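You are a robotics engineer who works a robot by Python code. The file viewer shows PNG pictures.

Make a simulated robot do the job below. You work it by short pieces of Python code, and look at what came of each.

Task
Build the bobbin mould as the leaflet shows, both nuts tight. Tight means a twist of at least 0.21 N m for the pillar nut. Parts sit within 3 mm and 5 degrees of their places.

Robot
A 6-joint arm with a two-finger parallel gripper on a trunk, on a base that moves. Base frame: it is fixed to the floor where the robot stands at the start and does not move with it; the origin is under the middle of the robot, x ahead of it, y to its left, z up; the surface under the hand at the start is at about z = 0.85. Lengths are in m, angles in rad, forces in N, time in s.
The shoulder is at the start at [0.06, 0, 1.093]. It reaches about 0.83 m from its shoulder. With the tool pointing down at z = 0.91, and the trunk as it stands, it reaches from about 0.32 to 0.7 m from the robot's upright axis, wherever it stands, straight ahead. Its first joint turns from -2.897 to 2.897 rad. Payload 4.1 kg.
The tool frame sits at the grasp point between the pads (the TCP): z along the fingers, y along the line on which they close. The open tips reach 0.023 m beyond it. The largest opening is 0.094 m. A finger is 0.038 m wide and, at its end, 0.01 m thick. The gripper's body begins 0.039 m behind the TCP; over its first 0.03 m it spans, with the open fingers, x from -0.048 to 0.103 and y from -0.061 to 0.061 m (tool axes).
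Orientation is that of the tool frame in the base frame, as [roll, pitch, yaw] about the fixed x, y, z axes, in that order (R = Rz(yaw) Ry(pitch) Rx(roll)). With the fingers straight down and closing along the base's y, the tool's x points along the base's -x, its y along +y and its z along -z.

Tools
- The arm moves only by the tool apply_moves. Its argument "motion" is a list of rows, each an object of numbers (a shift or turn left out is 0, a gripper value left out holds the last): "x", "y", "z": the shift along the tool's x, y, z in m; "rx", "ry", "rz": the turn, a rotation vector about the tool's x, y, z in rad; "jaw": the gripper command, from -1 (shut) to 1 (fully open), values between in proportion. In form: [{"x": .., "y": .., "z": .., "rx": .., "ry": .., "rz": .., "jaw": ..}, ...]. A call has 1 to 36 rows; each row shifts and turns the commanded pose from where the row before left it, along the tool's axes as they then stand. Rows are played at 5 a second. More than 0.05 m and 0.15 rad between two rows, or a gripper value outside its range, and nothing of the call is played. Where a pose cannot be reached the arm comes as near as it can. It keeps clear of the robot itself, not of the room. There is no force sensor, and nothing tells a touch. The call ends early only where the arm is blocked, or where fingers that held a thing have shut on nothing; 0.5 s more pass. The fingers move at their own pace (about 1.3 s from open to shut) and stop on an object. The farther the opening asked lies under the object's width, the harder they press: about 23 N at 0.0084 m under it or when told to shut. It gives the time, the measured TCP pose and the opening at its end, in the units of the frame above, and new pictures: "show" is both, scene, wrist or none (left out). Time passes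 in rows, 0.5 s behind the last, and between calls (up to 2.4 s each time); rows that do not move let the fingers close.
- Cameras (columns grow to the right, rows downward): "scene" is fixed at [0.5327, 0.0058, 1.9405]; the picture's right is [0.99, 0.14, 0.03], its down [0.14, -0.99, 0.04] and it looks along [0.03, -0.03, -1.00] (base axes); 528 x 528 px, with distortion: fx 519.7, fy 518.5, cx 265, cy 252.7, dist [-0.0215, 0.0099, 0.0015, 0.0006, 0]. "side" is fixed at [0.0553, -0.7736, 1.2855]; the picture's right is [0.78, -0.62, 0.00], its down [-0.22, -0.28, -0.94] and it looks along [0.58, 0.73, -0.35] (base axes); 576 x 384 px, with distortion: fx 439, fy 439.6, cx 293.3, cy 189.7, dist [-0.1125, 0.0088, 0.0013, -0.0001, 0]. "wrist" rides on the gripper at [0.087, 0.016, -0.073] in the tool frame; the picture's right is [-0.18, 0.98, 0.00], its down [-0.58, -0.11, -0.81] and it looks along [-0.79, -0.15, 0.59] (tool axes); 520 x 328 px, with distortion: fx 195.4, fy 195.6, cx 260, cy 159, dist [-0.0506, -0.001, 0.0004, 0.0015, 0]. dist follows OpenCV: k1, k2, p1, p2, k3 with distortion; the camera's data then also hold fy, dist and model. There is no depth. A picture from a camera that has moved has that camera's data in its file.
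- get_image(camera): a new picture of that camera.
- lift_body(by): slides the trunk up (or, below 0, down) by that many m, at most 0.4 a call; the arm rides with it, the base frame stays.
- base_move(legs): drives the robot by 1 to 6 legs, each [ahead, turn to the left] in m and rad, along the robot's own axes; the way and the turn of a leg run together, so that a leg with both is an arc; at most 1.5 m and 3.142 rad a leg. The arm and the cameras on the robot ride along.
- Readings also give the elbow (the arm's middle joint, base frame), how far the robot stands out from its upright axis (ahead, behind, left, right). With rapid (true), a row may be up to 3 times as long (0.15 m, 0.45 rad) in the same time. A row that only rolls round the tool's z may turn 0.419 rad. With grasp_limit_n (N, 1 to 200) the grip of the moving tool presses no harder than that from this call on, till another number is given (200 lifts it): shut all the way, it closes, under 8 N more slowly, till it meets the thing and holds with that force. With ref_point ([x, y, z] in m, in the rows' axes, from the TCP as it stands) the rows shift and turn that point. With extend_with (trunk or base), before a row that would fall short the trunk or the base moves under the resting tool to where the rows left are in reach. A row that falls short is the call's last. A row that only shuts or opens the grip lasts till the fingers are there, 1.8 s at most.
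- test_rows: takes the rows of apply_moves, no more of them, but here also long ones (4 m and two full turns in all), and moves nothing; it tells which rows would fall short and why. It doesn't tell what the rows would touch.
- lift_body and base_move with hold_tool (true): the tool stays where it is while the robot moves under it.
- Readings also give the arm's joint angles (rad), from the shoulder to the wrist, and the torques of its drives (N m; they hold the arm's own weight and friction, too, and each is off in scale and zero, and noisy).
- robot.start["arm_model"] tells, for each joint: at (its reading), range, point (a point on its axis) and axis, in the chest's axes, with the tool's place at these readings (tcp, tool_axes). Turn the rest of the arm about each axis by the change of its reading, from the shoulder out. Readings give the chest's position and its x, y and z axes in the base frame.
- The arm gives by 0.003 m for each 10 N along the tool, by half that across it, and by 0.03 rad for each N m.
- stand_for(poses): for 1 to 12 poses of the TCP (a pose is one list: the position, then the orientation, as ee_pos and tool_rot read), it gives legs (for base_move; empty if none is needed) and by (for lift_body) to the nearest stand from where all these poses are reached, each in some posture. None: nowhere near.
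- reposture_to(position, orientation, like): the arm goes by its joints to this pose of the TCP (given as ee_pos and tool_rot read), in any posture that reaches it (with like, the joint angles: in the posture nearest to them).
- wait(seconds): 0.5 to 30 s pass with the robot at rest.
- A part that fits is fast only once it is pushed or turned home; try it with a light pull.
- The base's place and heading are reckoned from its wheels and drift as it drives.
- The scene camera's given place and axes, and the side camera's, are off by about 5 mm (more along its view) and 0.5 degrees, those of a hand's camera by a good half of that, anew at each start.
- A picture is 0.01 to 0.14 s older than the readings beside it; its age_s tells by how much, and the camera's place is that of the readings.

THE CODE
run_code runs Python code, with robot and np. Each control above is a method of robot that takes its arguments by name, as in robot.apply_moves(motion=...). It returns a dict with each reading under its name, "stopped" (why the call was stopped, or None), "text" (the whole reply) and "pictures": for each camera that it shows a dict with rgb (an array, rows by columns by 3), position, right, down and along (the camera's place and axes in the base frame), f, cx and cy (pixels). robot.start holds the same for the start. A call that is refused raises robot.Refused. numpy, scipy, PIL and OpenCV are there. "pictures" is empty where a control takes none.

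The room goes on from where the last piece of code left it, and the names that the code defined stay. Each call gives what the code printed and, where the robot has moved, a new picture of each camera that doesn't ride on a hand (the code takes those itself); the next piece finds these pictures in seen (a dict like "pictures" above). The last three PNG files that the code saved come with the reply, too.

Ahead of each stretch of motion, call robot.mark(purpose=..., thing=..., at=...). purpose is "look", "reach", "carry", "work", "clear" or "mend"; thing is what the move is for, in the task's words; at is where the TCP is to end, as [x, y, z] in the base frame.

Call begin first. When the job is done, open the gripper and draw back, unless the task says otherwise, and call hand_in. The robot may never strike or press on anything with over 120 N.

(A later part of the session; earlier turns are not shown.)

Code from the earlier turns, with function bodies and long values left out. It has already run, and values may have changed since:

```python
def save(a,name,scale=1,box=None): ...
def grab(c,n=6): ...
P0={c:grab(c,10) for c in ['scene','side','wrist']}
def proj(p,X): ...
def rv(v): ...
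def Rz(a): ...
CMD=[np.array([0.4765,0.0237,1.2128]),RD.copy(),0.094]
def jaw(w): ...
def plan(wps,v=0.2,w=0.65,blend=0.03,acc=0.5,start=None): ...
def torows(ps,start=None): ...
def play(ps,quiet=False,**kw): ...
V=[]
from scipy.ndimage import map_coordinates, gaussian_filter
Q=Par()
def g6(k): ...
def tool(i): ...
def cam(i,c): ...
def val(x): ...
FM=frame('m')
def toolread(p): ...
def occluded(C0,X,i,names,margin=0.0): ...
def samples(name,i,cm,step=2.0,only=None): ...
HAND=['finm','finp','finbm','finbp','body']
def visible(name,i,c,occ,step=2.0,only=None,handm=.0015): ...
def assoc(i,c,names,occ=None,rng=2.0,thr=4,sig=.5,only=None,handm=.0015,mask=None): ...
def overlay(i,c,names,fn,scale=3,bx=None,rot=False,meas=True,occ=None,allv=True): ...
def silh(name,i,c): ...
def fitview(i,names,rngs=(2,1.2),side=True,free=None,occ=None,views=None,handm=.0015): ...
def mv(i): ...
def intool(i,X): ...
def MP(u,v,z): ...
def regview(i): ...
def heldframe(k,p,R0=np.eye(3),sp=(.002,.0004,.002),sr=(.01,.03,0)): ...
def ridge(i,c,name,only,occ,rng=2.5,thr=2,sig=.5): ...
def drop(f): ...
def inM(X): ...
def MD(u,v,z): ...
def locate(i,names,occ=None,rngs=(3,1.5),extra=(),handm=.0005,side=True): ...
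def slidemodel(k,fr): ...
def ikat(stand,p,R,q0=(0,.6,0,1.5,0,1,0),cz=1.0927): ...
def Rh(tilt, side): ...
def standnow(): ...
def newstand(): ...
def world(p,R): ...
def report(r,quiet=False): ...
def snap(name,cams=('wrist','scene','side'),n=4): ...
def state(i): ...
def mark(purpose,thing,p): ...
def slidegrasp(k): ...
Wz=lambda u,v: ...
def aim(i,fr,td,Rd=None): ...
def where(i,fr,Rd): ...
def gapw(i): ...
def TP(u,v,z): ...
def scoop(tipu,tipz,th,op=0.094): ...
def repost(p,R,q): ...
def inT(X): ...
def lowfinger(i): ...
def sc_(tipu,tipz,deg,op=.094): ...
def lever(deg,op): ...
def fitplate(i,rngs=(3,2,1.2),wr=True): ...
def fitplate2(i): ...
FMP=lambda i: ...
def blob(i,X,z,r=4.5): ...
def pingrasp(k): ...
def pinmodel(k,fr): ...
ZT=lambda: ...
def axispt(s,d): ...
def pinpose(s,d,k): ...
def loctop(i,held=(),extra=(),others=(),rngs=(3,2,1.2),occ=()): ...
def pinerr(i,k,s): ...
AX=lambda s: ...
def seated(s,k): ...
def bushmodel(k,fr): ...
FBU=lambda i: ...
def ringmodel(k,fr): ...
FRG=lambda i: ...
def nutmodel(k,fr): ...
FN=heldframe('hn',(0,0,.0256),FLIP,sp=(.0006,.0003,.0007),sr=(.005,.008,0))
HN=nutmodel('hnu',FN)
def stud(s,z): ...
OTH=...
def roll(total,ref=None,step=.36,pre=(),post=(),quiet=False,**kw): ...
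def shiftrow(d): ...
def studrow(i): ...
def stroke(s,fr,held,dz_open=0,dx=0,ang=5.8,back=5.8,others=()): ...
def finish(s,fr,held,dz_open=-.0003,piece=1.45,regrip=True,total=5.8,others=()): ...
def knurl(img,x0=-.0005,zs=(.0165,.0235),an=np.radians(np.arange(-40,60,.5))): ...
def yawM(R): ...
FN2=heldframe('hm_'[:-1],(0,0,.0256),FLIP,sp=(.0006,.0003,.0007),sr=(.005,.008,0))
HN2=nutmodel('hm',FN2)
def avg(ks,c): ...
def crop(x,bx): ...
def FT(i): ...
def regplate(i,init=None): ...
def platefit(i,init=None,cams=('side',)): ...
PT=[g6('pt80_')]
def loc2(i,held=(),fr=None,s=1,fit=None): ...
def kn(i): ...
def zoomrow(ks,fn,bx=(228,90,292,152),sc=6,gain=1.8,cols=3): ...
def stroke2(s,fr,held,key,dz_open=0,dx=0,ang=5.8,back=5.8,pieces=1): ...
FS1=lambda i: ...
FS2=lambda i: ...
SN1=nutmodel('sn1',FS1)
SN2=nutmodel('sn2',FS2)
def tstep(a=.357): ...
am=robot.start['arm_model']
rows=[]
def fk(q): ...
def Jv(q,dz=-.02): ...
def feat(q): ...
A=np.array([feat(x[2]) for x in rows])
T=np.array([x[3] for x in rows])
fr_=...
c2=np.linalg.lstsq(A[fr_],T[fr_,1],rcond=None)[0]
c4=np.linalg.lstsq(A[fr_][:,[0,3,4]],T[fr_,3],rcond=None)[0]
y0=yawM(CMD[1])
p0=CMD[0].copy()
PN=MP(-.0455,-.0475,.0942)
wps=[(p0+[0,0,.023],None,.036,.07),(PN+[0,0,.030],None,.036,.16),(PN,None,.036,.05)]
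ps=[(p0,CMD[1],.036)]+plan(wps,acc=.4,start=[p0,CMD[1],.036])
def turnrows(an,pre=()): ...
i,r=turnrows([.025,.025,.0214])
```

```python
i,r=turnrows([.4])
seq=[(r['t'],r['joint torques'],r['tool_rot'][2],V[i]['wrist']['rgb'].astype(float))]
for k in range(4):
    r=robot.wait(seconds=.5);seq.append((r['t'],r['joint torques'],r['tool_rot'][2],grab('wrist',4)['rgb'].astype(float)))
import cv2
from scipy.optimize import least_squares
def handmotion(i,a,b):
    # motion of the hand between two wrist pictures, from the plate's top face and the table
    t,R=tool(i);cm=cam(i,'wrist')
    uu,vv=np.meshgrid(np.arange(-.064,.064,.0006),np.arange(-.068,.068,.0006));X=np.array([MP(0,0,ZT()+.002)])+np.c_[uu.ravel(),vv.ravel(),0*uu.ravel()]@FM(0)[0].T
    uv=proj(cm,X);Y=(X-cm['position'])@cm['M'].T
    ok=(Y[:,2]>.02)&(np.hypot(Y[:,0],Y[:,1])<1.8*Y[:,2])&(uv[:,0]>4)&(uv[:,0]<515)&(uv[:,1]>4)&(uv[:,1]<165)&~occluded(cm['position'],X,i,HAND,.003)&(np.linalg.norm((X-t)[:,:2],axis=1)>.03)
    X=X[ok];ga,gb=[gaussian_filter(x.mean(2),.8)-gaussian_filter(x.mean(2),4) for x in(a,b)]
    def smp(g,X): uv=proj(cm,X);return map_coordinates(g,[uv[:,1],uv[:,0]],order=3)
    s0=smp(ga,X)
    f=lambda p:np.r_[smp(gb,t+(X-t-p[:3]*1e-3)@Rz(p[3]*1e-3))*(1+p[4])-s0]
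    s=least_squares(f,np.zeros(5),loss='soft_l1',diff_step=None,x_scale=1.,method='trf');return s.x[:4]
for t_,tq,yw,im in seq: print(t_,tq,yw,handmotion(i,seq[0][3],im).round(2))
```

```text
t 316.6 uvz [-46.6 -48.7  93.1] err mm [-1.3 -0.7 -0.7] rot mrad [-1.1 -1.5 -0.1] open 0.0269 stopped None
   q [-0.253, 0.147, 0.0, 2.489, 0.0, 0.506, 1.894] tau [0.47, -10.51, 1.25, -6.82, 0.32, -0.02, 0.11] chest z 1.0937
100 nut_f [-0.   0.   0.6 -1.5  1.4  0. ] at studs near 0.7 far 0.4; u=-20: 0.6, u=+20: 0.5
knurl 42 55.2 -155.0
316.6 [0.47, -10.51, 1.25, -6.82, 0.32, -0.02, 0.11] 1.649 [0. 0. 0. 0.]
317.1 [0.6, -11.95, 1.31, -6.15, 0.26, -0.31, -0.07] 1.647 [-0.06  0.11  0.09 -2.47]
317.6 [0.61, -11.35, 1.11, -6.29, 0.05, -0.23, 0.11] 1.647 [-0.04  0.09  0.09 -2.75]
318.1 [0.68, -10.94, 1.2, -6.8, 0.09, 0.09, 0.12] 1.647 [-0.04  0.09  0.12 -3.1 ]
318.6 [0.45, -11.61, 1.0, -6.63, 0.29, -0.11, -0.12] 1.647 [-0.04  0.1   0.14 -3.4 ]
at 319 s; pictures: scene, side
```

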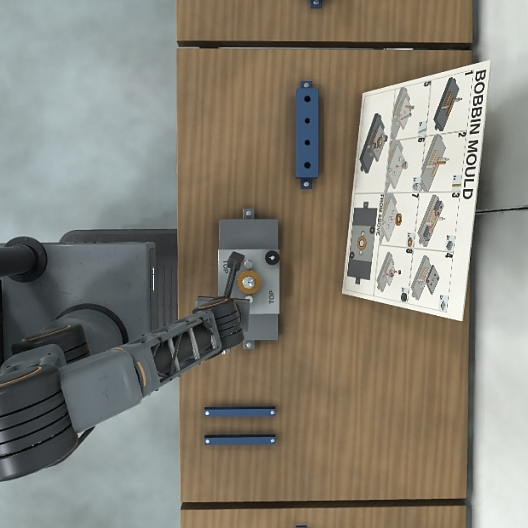

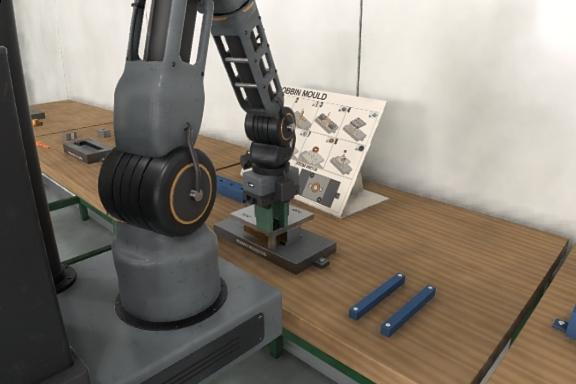

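```python
def knp(im,**k):
    Ns,c,rows=knurl(im,**k);j=list(Ns).index(44);return int(Ns[np.abs(c).argmax()]),round(float(np.abs(c[j])),1),round(float(np.degrees(np.angle(c[j]))))
for s_ in seq: print(s_[0],knp(s_[3]))
for k in (97,98,99,100): 
    if k>97: loc2(k,HN,FN,-1,'hn_')
    print(knp(V[k]['wrist']['rgb']))
i=snap('nut1_rest');loc2(i,HN,FN,-1,'hn_');kn(i)
zoomrow([98,99,100,i],'z.png',cols=2,sc=8,gain=2.5,bx=(228,88,292,155))
im=np.vstack([ (lambda x:(x-gaussian_filter(x,(0,8)))*12+128)(knurl(V[k]['wrist']['rgb'])[2]) for k in (75,76,91,92,93,94,95,98,99,100,i)])
save(np.repeat(np.clip(im,0,255).astype(np.uint8)[...,None],3,2),'k.png',5)
```

```text
316.6 (42, 55.2, -155)
317.1 (43, 51.2, -138)
317.6 (43, 41.8, -145)
318.1 (43, 48.0, -144)
318.6 (43, 55.0, -137)
(47, 14.5, 30)
98 nut_f [ 0.   0.   0.6 -1.2  1.7  0.2] at studs near 0.7 far 0.4; u=-20: 0.6, u=+20: 0.5
view 98 nut_f tool uvz [-46.7 -47.8  93. ] minus cmd [-1.4  0.2 -0.8] [-1.8 -1.3 11. ] corr [ 0.1 -0.5  0.3 -1.1 -1.5  3.2]
held [-0.1 -0.2 25.3 -1.4 -2.5  0. ]
nut du,dv,gap [-0.77 -0.02  0.79] tilt [-3.6  3.6]
(46, 35.5, 10)
99 nut_f [-0.   0.   0.6 -1.   1.5  0.1] at studs near 0.7 far 0.5; u=-20: 0.6, u=+20: 0.6
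view 99 nut_f tool uvz [-46.  -48.3  93. ] minus cmd [-0.8 -0.3 -0.8] [-0.3  1.6 10.3] corr [-0.6 -0.5  0.2 -0.4  1.3  1.8]
held [ 0.1 -0.2 25.1 -1.3 -3.4  0. ]
nut du,dv,gap [-0.16 -0.36  0.92] tilt [-0.8  3.1]
(42, 26.5, -168)
100 nut_f [-0.   0.   0.6 -1.6  1.3  0. ] at studs near 0.7 far 0.4; u=-20: 0.6, u=+20: 0.5
view 100 nut_f tool uvz [-46.3 -48.4  93.3] minus cmd [-1.  -0.4 -0.5] [4.  2.2 5. ] corr [-0.8 -0.5  0.5  1.6  3.6  2.4]
held [-0.3 -0.3 25.5 -1.2 -4.7  0. ]
nut du,dv,gap [-0.62 -0.6   0.9 ] tilt [1.3 0.7]
(42, 55.2, -155)
101 nut1_rest [-0.   0.   0.6 -0.8  1.2 -0. ] at studs near 0.7 far 0.5; u=-20: 0.6, u=+20: 0.6
view 101 nut1_rest tool uvz [-46.4 -48.2  93.3] minus cmd [-1.2 -0.2 -0.5] [4.1 0.4 1.6] corr [-0.9 -0.4  0.5  1.8  2.9  0.6]
held [-0.6 -0.2 25.7 -0.8 -4.7  0. ]
nut du,dv,gap [-0.65 -0.71  0.71] tilt [-0.1  0.7]
knurl 43 58.5 -137.0
at 319 s; pictures: z.png, k.png
```

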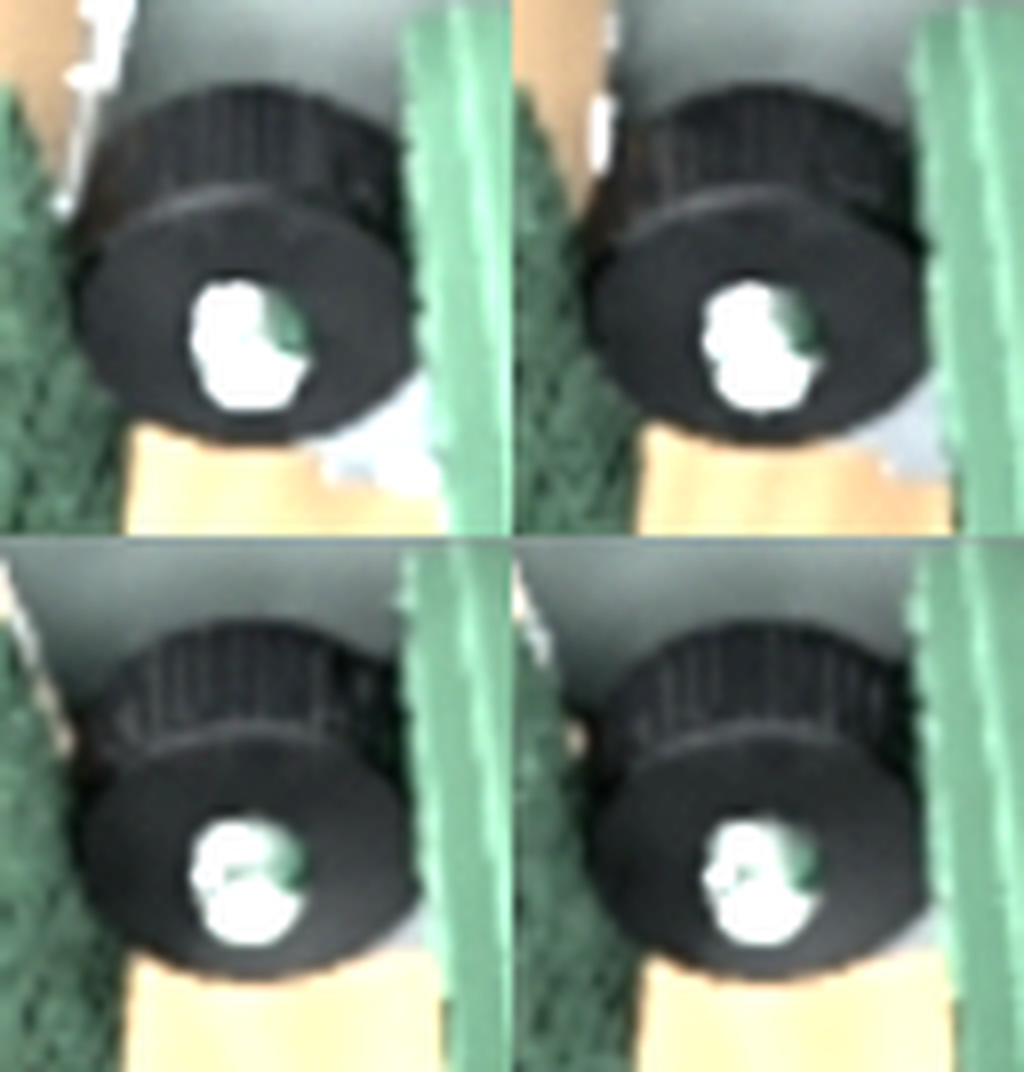

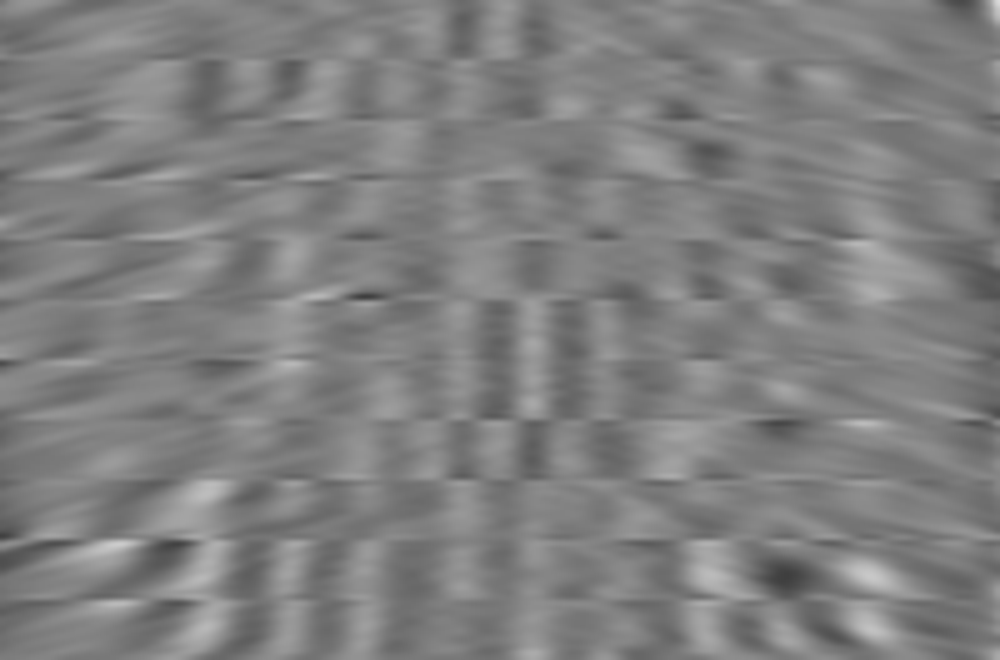

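```python
i,r=turnrows([.025,.025,.0214]);loc2(i,HN,FN,-1,'hn_')
for k in (90,91,92,93,94,95): loc2(k,HN2,FN2,1,'hm_')
```

```text
t 319.5 uvz [-46.5 -48.9  93. ] err mm [-1.3 -0.9 -0.8] rot mrad [-1.5  3.8 12.3] open 0.0267 stopped None
   q [-0.253, 0.15, 0.0, 2.485, -0.002, 0.51, 1.957] tau [0.94, -11.49, 1.18, -8.53, 0.24, -0.32, 0.24] chest z 1.0937
102 nut_f [ 0.   0.   0.6 -0.7  1.2 -0. ] at studs near 0.7 far 0.5; u=-20: 0.6, u=+20: 0.6
knurl 43 51.2 47.0
102 nut_f [ 0.   0.   0.6 -0.8  1.2 -0. ] at studs near 0.7 far 0.5; u=-20: 0.6, u=+20: 0.6
view 102 nut_f tool uvz [-46.5 -48.   93.6] minus cmd [-1.3  0.  -0.2] [ 1.   3.4 14.4] corr [-0.9  0.   1.1  2.5  2.7  3.8]
held [-0.3 -0.3 25.6 -1.8 -4.6  0. ]
nut du,dv,gap [-0.88 -0.23  1.06] tilt [2.2 3.9]
90 nut_t [-0.1  0.3  0.5 -1.4 -2.6 -0.1] at studs near 0.5 far 0.6; u=-20: 0.5, u=+20: 0.6
view 90 nut_t tool uvz [46.3 48.2 93.5] minus cmd [ 0.5  0.2 -1.4] [ 1.9  2.9 -2.2] corr [0.3 0.4 0.3 1.2 0.2 0.7]
held [ 0.   0.  25.6 -0.2  1.2  0. ]
nut du,dv,gap [0.2  0.32 1.02] tilt [ 1.8 -2.5]
91 nut2_f [-0.   0.1  0.6  1.3 -0.7  0.1] at studs near 0.5 far 0.7; u=-20: 0.6, u=+20: 0.6
view 91 nut2_f tool uvz [45.3 47.1 93.9] minus cmd [-0.4 -0.9 -0.4] [-4.  -3.6  7.3] corr [ 1.4 -0.7 -0.5 -1.9 -3.  -0.9]
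held [-0.9 -0.3 25.6 -2.1  0.4  0. ]
nut du,dv,gap [ 0.15 -0.53  1.33] tilt [-1.9  2.7]
92 nut_f [-0.   0.1  0.6 -0.1  0.1 -0. ] at studs near 0.6 far 0.6; u=-20: 0.6, u=+20: 0.6
view 92 nut_f tool uvz [45.3 47.5 93.8] minus cmd [-0.5 -0.5 -0.5] [-3.2  1.8  5.5] corr [-0.3  0.4  0.9 -1.   2.5  3.2]
held [-0.7 -0.1 25.5 -1.8  1.6  0. ]
nut du,dv,gap [-0.14 -0.34  1.34] tilt [4.  2.1]
93 nut_f [-0.   0.1  0.6  0.5  0.9  0.1] at studs near 0.6 far 0.6; u=-20: 0.6, u=+20: 0.6
view 93 nut_f tool uvz [44.8 47.8 93.9] minus cmd [-0.9 -0.2 -0.4] [1.2 2.2 9.1] corr [ 0.4  0.6 -0.2  1.7  0.4  5.6]
held [-1.  -0.1 25.7 -0.3  0.8  0. ]
nut du,dv,gap [-0.25 -0.23  1.2 ] tilt [ 3.  -1.5]
94 nut_f [-0.   0.   0.6  0.2  0.6  0.1] at studs near 0.6 far 0.6; u=-20: 0.6, u=+20: 0.6
view 94 nut_f tool uvz [45.1 48.4 94. ] minus cmd [-0.7  0.4 -0.3] [2.2 2.9 4.7] corr [-0.6  0.8  0.4 -0.3  0.5  2. ]
held [-0.5 -0.2 25.8 -0.6 -2.3  0. ]
nut du,dv,gap [-0.69  0.16  1.18] tilt [ 0.6 -2. ]
95 nut2_rest [ 0.1 -0.1  0.4 -1.7  2.8 -3. ] at studs near 0.6 far 0.2; u=-20: 0.5, u=+20: 0.4
view 95 nut2_rest tool uvz [45.  48.4 93.9] minus cmd [-0.7  0.4 -0.4] [0.9 0.7 1.8] corr [-0.4  1.  -0.3 -0.2  0.4  2.4]
held [-0.5 -0.2 25.9 -0.9 -2.8  0. ]
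nut du,dv,gap [-0.66  0.15  1.11] tilt [-2.3 -0.8]
at 320 s; pictures: scene, side
```

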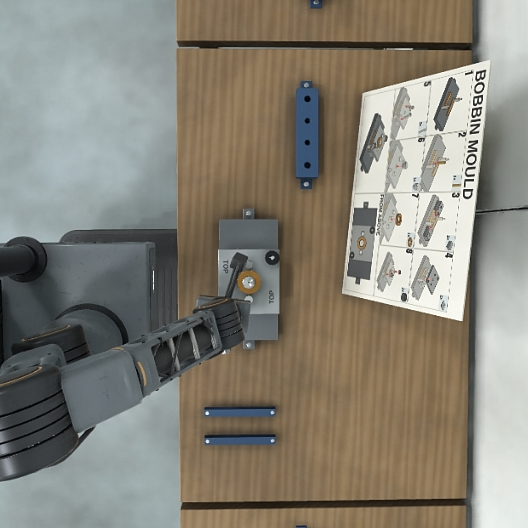

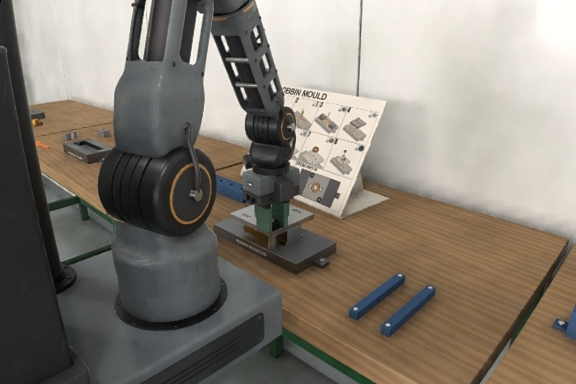

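```python
p0=CMD[0].copy();PE=MP(-.02,-.17,.23)
wps=[(p0+[0,0,.045],None,.036,.09),(PE,None,.08,.2)]
ps=[(p0,CMD[1],.036)]+plan(wps,acc=.4,start=[p0,CMD[1],.036])
tr=robot.test_rows(motion=torows(ps))['text'];print(tr)
assert 'every row' in tr and 'jaw' in torows(ps)[0]
mark('clear','first nut',PE)
r=play(ps)
i=snap('final');platefit(i)
Q['n1z']=Q['n2z']=.0006
ALL=['mpl','base','sll','slr','studtn','studtf']+OTH+SN1+SN2
overlay(i,'side',ALL,'d.png',8,(210,180,340,270),meas=False)
save(V[i]['side']['rgb'],'d2.png',8,(210,180,340,270))
overlay(i,'scene',ALL,'s.png',7,(200,205,300,355),meas=False)
```

```text
every row is in reach
t 322.3 uvz [ -21.2 -169.5  229.4] err mm [-1.2  0.5 -0.6] rot mrad [ 1.8 -1.9  1.3] open 0.08 stopped None
   q [0.176, -0.136, 0.0, 2.278, 0.002, 0.997, 1.538] tau [0.33, -8.58, 1.26, -9.49, 0.1, -0.02, 0.09] chest z 1.0936
103 final [-0.   0.1  0.6  0.  -0.1  0.1] at studs near 0.6 far 0.6; u=-20: 0.6, u=+20: 0.6
at 322 s; pictures: scene, side, d.png, d2.png, s.png
```

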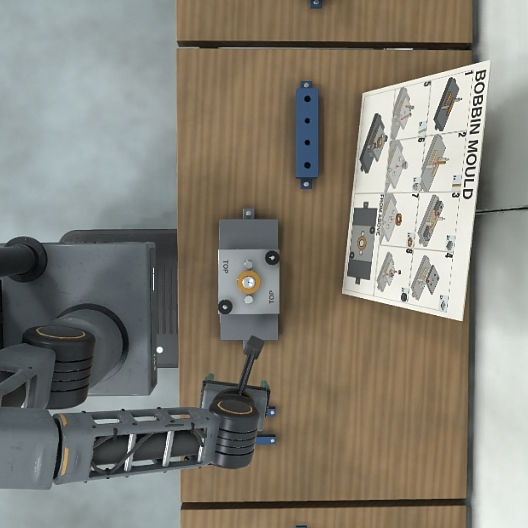

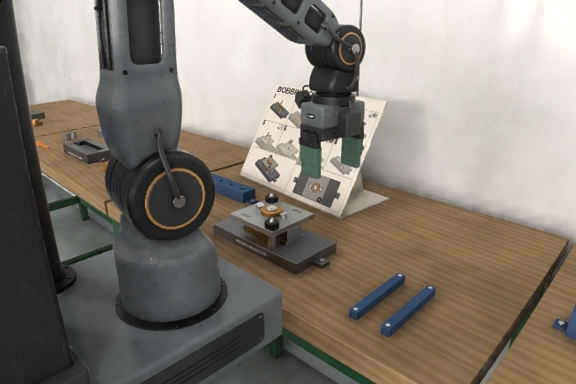

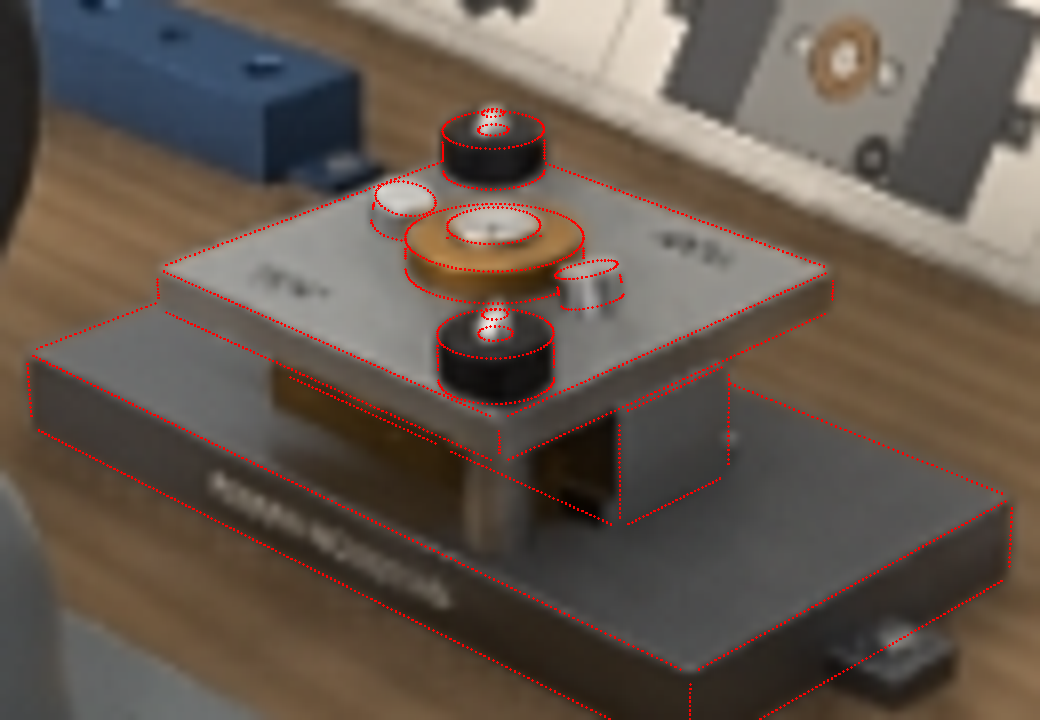

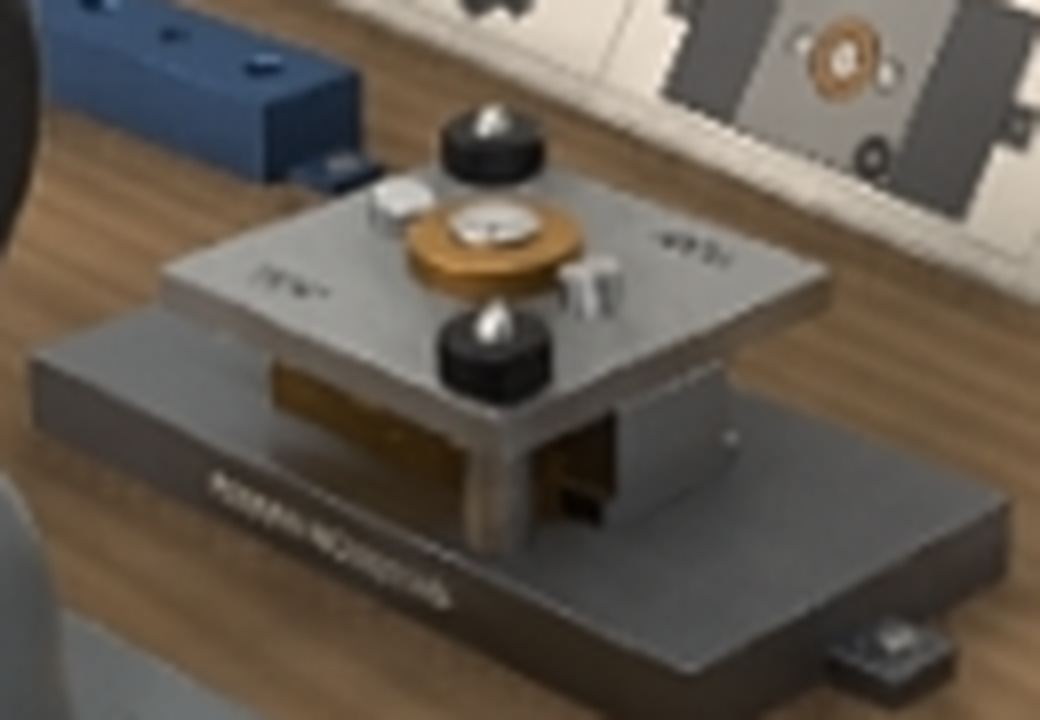

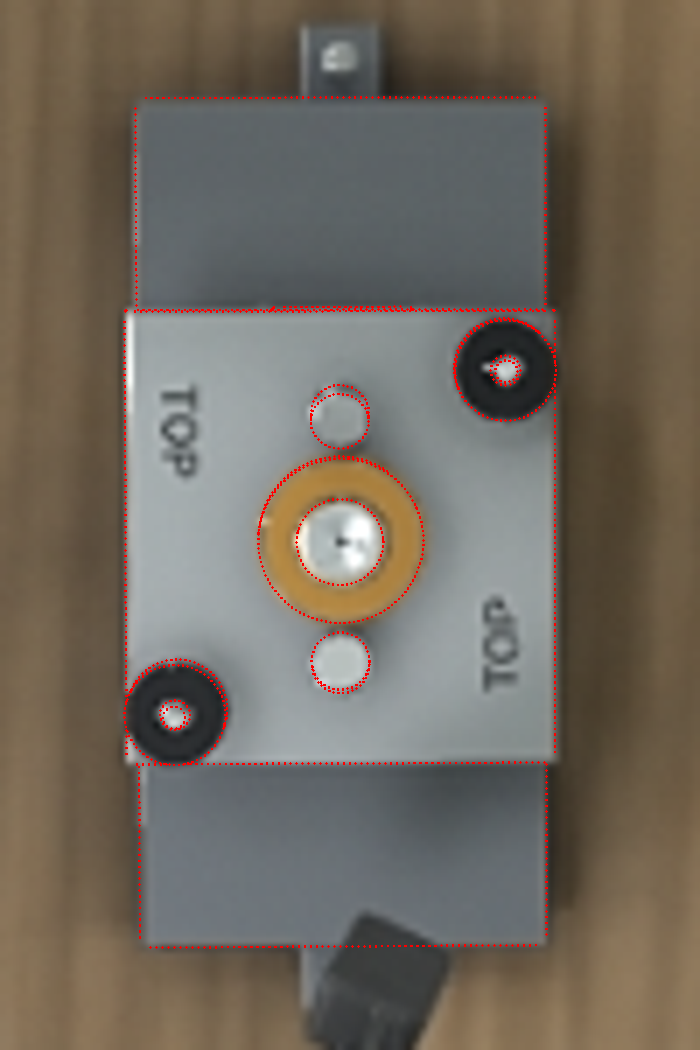

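```python
a=avg((63,64),'side');b=V[i]['side']['rgb'].astype(float);bx=(210,180,340,270)
save(np.vstack([crop(a,bx),crop(b,bx),np.clip(128+2*crop(b-a,bx),0,255)]).astype(np.uint8),'cmp_side.png',5)
save(np.hstack([P0['scene']['rgb'],V[i]['scene']['rgb']]).astype(np.uint8),'cmp_scene.png',1.5)
save(np.vstack([P0['side']['rgb'],V[i]['side']['rgb']]).astype(np.uint8),'cmp_side_all.png',1.5)
```

```text
at 322 s; pictures: cmp_side.png, cmp_scene.png, cmp_side_all.png
```

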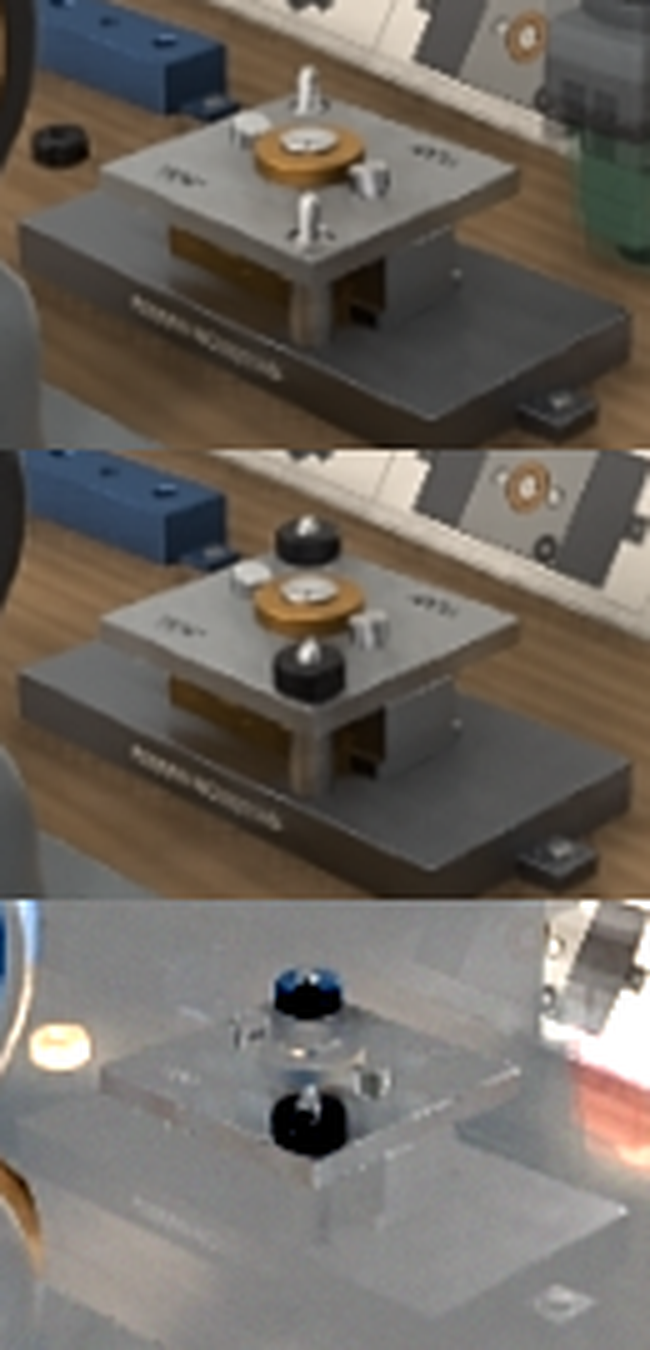

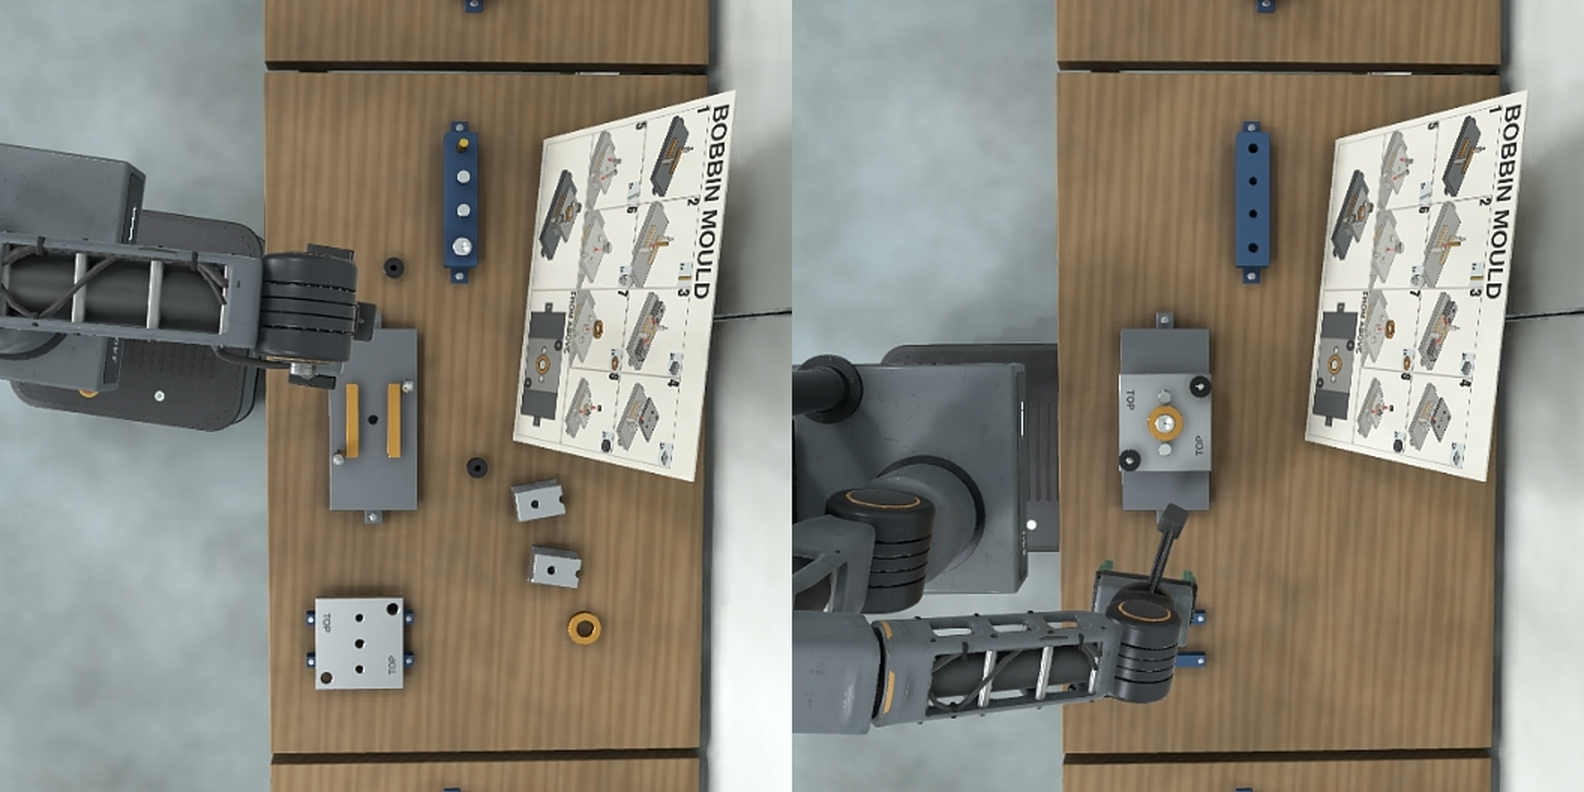

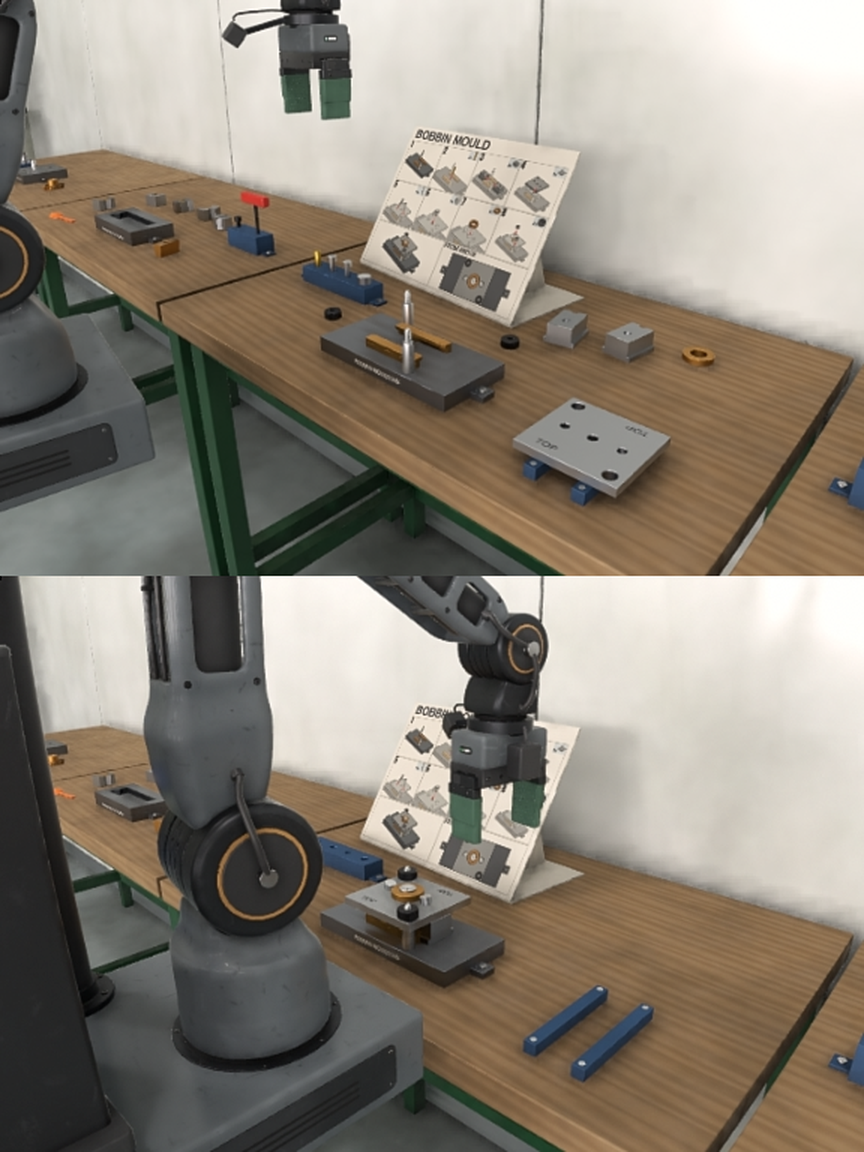

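Request:
hand_in()

```text
Handed in.
```

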